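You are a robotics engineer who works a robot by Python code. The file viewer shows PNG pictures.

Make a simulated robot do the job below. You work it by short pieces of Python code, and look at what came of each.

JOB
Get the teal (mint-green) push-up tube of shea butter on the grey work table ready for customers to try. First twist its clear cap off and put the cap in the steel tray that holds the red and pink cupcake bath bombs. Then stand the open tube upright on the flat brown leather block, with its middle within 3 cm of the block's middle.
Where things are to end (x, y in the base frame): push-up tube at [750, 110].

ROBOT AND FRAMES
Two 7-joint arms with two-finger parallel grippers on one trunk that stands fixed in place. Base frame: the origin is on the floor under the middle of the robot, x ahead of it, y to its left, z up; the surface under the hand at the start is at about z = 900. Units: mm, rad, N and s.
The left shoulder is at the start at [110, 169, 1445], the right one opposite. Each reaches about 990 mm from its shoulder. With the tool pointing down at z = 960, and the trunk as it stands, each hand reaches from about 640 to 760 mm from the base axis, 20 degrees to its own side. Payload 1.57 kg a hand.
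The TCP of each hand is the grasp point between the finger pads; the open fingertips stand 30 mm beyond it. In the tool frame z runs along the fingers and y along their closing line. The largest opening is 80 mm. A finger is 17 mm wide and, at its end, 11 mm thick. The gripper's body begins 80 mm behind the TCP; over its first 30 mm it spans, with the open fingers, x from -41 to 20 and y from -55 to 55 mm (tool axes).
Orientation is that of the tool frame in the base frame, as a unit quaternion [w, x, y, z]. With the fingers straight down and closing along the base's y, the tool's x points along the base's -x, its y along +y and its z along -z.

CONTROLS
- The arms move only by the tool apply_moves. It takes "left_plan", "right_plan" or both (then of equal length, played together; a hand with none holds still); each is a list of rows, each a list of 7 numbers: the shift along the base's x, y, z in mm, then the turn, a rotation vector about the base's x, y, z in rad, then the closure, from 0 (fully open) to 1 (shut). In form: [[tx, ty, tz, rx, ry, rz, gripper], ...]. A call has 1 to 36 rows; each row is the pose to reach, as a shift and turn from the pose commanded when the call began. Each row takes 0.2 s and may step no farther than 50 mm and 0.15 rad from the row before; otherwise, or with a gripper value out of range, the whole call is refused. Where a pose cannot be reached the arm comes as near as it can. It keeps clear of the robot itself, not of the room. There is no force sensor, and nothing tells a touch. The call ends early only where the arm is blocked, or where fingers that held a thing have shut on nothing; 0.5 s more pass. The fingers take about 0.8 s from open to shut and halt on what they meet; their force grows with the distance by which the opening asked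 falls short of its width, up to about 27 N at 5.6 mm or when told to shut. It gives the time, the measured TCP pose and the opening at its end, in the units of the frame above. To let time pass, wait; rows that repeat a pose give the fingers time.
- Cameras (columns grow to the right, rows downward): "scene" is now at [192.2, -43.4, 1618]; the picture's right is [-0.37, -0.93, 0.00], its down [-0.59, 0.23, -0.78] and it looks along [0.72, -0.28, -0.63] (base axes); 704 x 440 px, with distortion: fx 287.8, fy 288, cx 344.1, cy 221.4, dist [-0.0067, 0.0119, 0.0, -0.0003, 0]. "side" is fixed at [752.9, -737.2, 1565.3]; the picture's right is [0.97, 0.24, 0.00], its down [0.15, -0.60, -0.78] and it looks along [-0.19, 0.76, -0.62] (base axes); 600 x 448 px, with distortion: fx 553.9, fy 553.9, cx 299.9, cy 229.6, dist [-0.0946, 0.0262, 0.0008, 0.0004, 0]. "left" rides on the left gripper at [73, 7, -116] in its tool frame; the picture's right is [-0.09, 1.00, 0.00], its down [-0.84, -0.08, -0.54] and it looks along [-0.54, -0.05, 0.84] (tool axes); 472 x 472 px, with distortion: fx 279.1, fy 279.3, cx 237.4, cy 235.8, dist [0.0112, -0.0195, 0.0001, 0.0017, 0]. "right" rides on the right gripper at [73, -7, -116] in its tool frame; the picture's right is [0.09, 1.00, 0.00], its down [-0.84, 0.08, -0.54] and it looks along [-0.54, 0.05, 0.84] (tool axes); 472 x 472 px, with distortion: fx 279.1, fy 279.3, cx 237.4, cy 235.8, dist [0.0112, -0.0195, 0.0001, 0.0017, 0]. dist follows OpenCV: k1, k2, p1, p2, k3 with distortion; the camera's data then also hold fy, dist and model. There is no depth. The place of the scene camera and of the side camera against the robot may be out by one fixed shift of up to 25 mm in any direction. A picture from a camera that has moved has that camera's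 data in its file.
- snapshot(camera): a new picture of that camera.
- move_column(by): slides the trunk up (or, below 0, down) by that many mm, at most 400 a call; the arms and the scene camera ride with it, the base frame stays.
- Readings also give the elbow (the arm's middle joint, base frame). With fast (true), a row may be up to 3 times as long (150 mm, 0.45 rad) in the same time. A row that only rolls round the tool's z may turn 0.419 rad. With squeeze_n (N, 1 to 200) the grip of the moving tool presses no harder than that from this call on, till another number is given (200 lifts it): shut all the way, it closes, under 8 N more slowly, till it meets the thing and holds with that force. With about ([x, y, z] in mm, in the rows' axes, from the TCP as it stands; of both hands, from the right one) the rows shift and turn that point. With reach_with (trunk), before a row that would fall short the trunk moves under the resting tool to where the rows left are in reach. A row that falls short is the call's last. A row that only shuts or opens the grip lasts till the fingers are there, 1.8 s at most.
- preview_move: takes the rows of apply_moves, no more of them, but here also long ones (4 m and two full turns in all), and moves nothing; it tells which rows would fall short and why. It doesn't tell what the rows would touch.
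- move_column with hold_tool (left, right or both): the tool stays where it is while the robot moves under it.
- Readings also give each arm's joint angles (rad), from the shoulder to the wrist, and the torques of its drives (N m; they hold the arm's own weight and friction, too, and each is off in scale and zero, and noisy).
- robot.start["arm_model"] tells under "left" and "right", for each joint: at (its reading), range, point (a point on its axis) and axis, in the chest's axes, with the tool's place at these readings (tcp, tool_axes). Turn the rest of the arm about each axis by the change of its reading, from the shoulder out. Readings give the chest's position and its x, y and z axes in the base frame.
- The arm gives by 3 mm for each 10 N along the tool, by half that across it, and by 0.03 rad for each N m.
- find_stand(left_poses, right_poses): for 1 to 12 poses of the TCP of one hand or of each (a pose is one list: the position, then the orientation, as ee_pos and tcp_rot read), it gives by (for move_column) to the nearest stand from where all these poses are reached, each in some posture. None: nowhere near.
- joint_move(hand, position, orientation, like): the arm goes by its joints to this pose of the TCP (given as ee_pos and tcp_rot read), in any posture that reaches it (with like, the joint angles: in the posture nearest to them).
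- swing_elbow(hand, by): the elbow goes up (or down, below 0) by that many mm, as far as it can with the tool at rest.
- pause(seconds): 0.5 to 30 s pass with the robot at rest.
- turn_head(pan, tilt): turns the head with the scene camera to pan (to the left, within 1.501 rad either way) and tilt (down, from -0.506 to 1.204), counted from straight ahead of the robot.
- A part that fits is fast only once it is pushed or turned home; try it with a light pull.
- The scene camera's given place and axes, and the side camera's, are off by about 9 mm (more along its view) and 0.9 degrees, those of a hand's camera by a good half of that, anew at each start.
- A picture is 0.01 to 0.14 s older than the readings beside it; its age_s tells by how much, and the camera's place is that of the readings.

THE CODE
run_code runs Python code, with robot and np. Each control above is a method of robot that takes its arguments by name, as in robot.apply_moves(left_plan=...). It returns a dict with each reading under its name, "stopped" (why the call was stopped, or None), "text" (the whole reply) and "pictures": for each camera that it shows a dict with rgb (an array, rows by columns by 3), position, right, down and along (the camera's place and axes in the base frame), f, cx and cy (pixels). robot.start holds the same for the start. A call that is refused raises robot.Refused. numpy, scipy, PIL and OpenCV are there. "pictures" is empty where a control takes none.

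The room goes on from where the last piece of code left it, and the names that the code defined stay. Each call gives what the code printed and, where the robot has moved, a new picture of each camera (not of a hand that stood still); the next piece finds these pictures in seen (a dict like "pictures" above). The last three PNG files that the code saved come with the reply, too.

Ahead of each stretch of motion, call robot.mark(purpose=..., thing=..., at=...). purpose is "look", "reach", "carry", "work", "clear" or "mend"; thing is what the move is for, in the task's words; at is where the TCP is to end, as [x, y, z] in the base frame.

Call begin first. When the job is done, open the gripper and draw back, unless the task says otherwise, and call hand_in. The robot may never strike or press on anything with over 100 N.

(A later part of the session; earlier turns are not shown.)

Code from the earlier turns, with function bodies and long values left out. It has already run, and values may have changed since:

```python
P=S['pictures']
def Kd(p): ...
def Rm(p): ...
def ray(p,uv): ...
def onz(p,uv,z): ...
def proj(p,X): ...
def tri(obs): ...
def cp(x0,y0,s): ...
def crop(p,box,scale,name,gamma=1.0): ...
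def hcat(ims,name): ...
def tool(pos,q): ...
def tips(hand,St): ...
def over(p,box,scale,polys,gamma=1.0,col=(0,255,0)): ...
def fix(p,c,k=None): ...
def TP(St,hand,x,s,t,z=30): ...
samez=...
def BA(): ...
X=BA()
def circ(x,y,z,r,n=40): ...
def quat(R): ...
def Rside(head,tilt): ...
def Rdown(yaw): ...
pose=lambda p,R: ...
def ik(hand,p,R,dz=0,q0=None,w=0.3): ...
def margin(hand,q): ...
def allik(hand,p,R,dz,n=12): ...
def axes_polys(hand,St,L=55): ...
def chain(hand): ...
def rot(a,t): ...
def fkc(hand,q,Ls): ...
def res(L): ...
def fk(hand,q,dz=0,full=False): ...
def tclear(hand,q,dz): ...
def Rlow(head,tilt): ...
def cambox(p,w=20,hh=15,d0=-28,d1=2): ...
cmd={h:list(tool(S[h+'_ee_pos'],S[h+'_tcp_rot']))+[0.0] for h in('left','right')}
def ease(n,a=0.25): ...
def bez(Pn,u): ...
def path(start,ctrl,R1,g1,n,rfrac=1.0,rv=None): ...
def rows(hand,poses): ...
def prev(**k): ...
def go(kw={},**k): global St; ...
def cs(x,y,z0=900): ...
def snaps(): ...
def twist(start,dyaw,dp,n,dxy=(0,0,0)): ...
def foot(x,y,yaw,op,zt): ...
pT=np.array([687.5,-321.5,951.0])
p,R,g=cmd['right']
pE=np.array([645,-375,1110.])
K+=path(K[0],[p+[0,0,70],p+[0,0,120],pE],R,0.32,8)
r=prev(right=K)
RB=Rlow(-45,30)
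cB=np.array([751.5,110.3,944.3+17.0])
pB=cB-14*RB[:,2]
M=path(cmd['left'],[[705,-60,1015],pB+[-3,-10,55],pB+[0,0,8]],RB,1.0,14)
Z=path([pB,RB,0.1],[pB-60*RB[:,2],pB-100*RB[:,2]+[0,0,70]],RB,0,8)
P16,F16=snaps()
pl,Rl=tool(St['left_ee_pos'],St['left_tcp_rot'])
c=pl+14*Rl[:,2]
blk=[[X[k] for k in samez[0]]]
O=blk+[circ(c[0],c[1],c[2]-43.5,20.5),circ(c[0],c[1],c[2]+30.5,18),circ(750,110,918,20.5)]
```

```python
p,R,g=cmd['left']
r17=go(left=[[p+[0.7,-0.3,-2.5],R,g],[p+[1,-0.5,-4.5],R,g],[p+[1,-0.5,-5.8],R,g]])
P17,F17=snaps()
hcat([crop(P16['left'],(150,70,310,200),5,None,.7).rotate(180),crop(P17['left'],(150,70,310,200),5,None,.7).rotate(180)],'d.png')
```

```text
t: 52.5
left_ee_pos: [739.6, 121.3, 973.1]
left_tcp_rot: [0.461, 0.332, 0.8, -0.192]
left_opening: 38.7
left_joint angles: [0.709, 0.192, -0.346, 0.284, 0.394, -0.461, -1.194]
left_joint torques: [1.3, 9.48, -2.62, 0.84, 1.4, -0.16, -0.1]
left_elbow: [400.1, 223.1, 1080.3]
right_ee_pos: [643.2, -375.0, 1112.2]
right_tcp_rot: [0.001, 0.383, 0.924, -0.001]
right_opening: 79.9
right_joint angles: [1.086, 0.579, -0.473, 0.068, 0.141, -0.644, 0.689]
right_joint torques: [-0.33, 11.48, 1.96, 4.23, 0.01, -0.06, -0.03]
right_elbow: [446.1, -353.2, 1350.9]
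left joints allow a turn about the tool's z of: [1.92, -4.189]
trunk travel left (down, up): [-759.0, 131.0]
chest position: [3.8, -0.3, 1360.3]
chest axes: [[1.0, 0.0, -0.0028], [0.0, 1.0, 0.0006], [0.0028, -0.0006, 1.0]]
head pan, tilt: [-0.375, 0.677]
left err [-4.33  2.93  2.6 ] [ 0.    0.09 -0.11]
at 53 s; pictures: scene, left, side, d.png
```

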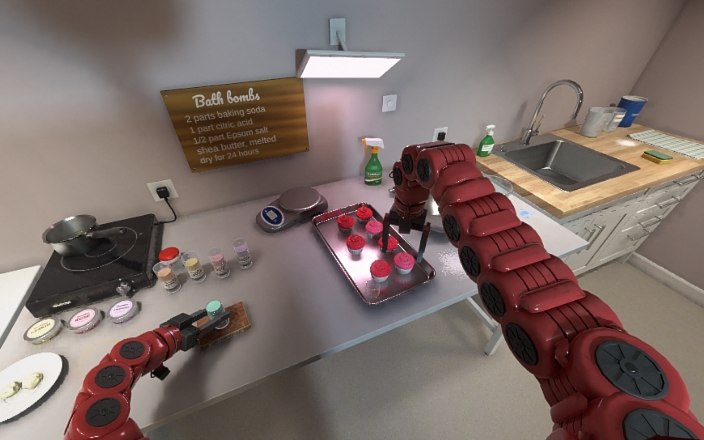

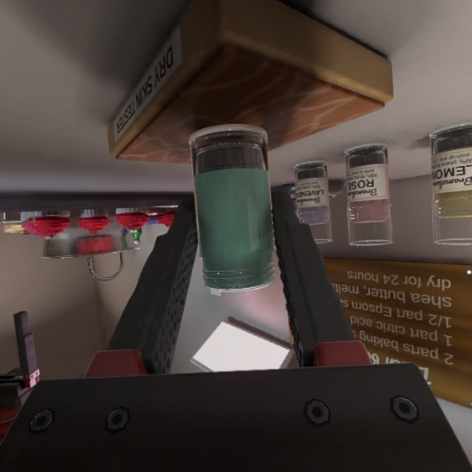

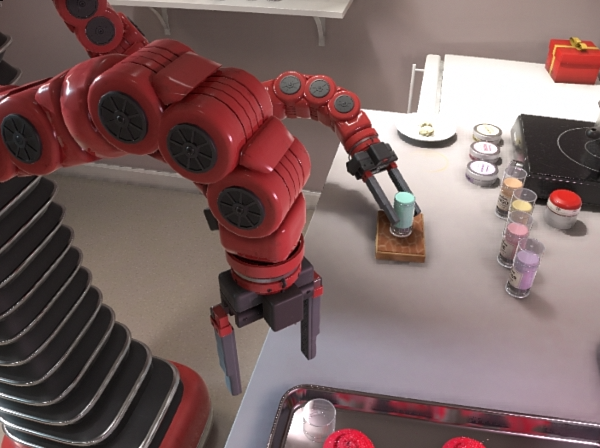

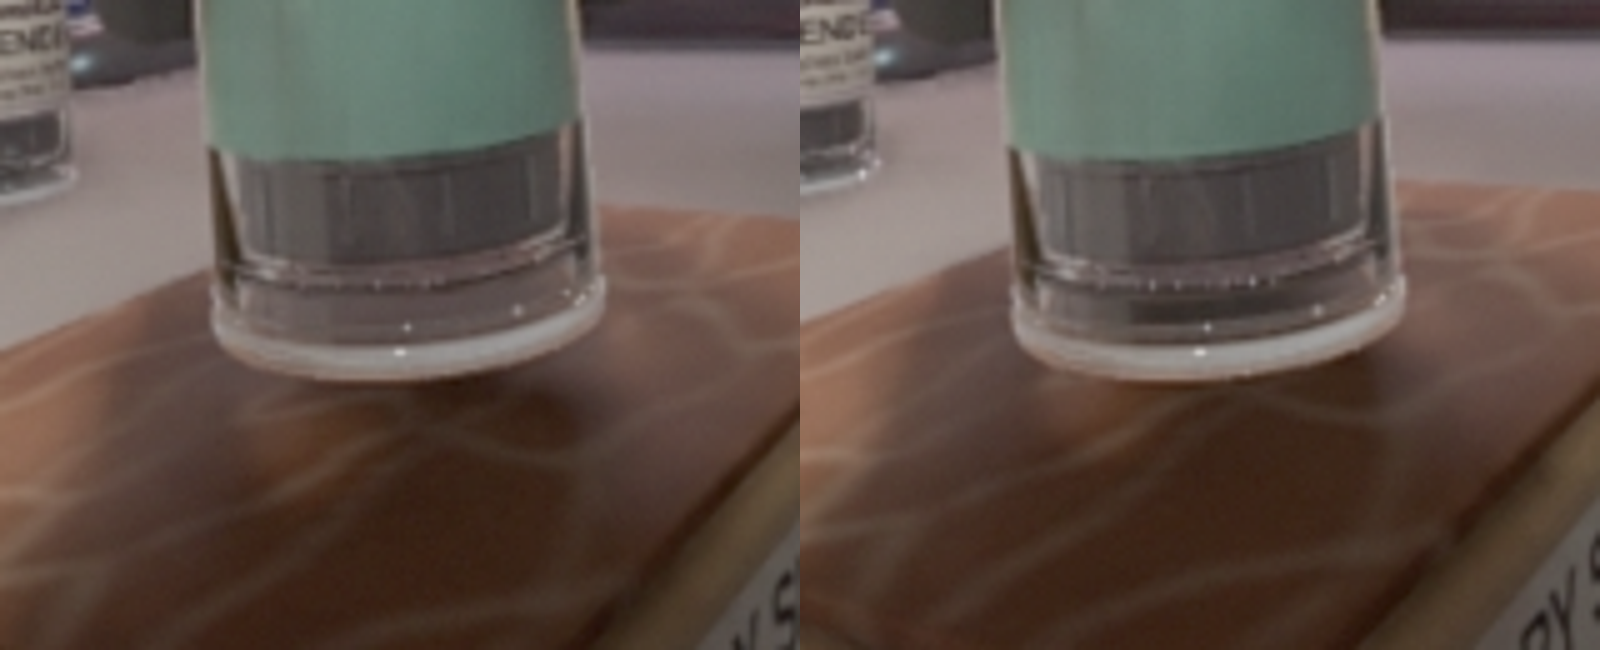

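```python
p,R,g=cmd['left'];pZ=p-105*R[:,2]+[0,0,65]
Z=[[p,R,0.0]];Z+=path(Z[0],[p-65*R[:,2],pZ],R,0,8)
r=prev(left=Z)
if 'every row' in r['text']:
    robot.mark(purpose='clear',thing='teal push-up tube',at=[float(v) for v in pZ])
    r18=go(left=Z)
P18,F18=snaps()
O=blk+[circ(750,110,921,20.5),circ(750,110,995,18)]
hcat([over(F18['scene'],(185,285,265,355),10,O,.8),over(F18['side'],(355,165,445,275),8,O,.9)],'d.png')
hcat([crop(P['scene'],(130,180,460,360),3,None),crop(P18['scene'],(130,180,460,360),3,None)],'e.png')
hcat([crop(P['side'],(260,100,600,448),2,None),crop(P18['side'],(260,100,600,448),2,None)],'f.png')
```

```text
every row is in reach
t: 55.5
left_ee_pos: [677.7, 185.7, 1087.3]
left_tcp_rot: [0.461, 0.331, 0.801, -0.191]
left_opening: 79.9
left_joint angles: [0.761, 0.171, -0.403, 0.447, 0.311, -0.668, -1.04]
left_joint torques: [1.39, 10.4, -3.32, 1.61, 1.79, 0.19, -0.01]
left_elbow: [382.6, 236.9, 1118.4]
right_ee_pos: [643.5, -374.8, 1112.1]
right_tcp_rot: [0.001, 0.383, 0.924, -0.001]
right_opening: 79.9
right_joint angles: [1.084, 0.579, -0.471, 0.068, 0.143, -0.644, 0.689]
right_joint torques: [0.42, 11.44, 1.8, 3.99, -0.01, 0.0, -0.03]
right_elbow: [446.1, -353.2, 1350.9]
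left joints allow a turn about the tool's z of: [2.269, -4.189]
trunk travel left (down, up): [-759.0, 131.0]
chest position: [3.5, 1.0, 1358.7]
chest axes: [[1.0, 0.0, -0.003], [0.0, 1.0, 0.0004], [0.003, -0.0004, 1.0]]
head pan, tilt: [-0.375, 0.677]
left err [-1.93  3.03 -0.7 ] [0.06 0.13 0.07]
at 55 s; pictures: scene, left, side, d.png, e.png, f.png
```

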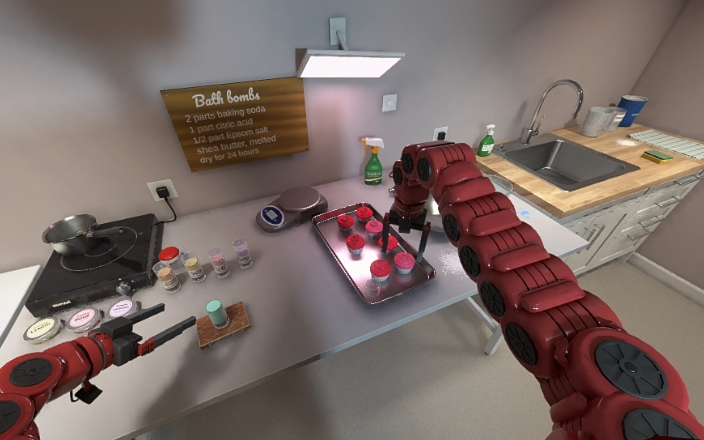

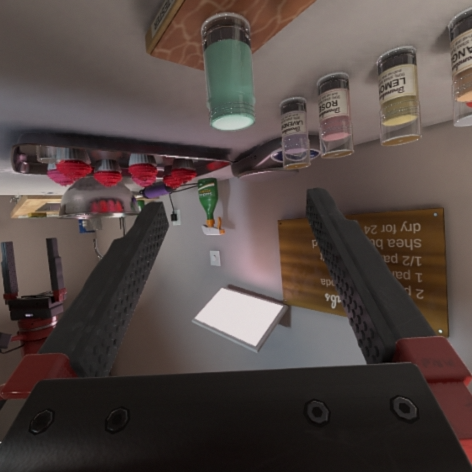

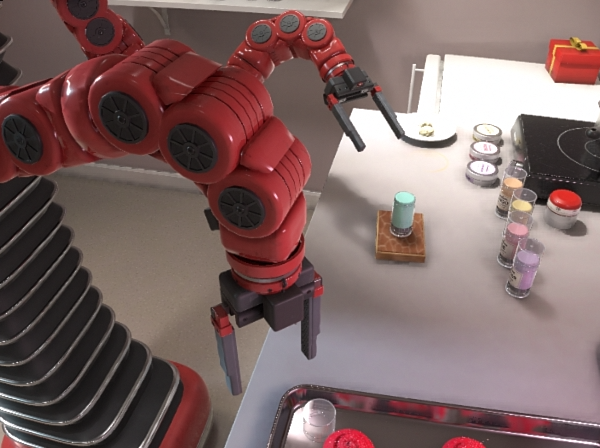

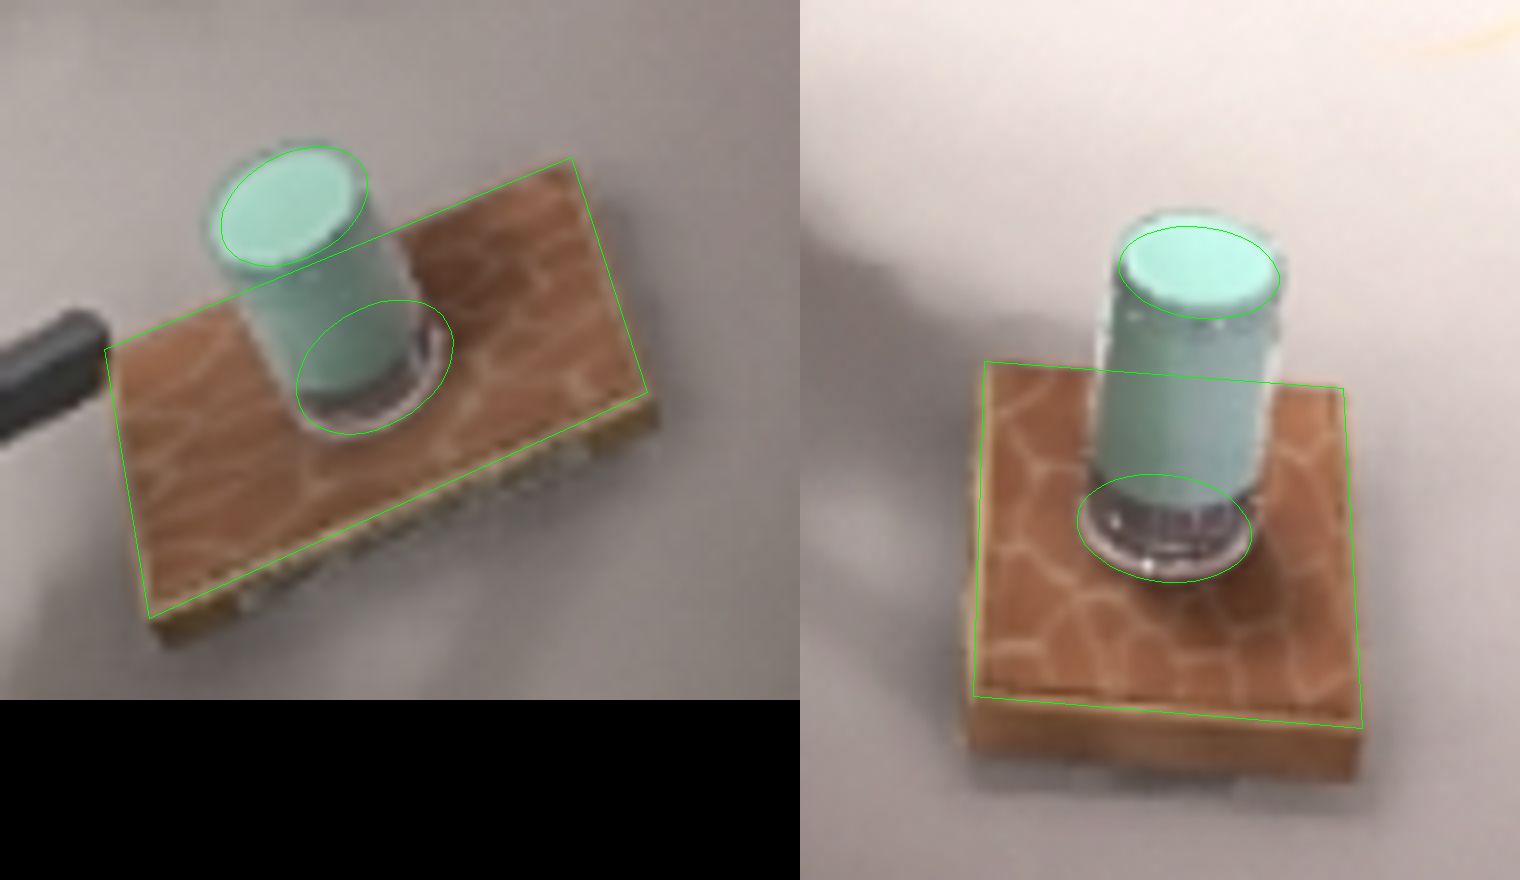

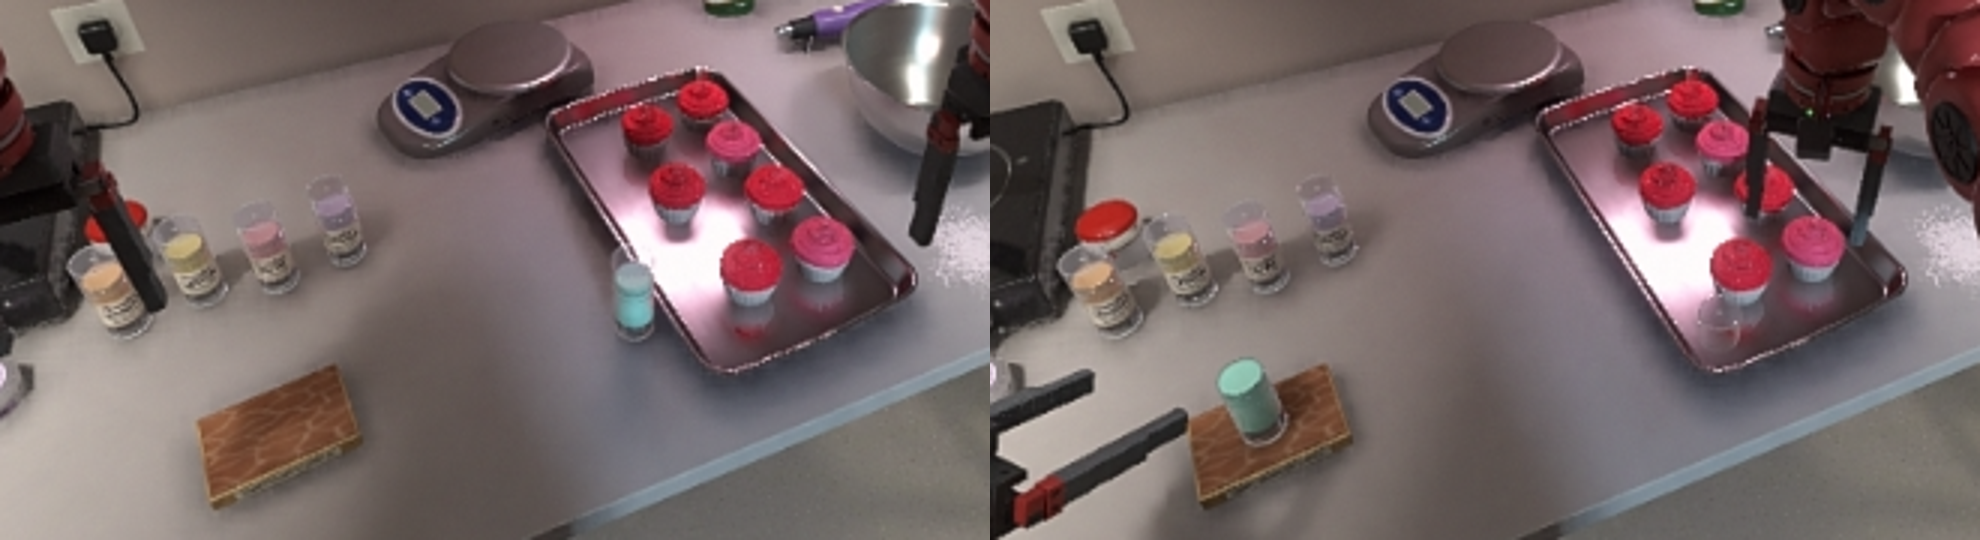

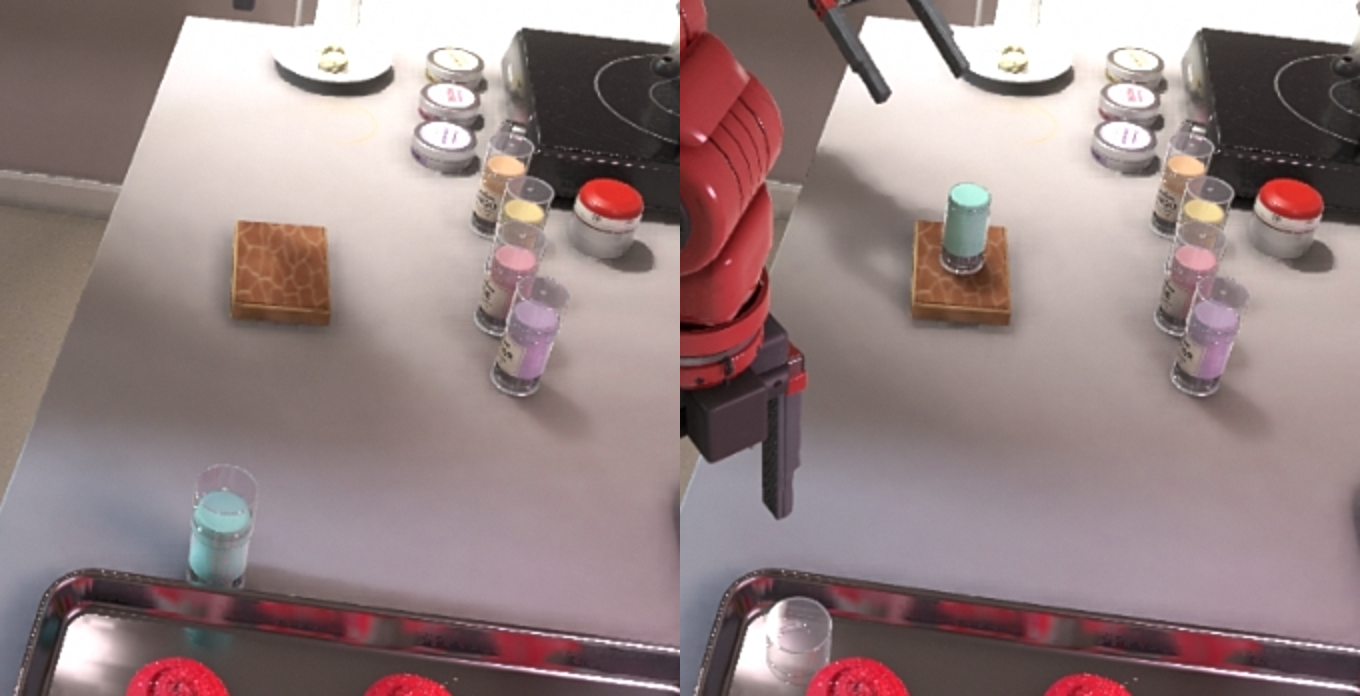

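Request:
hand_in()

```text
Handed in.
```

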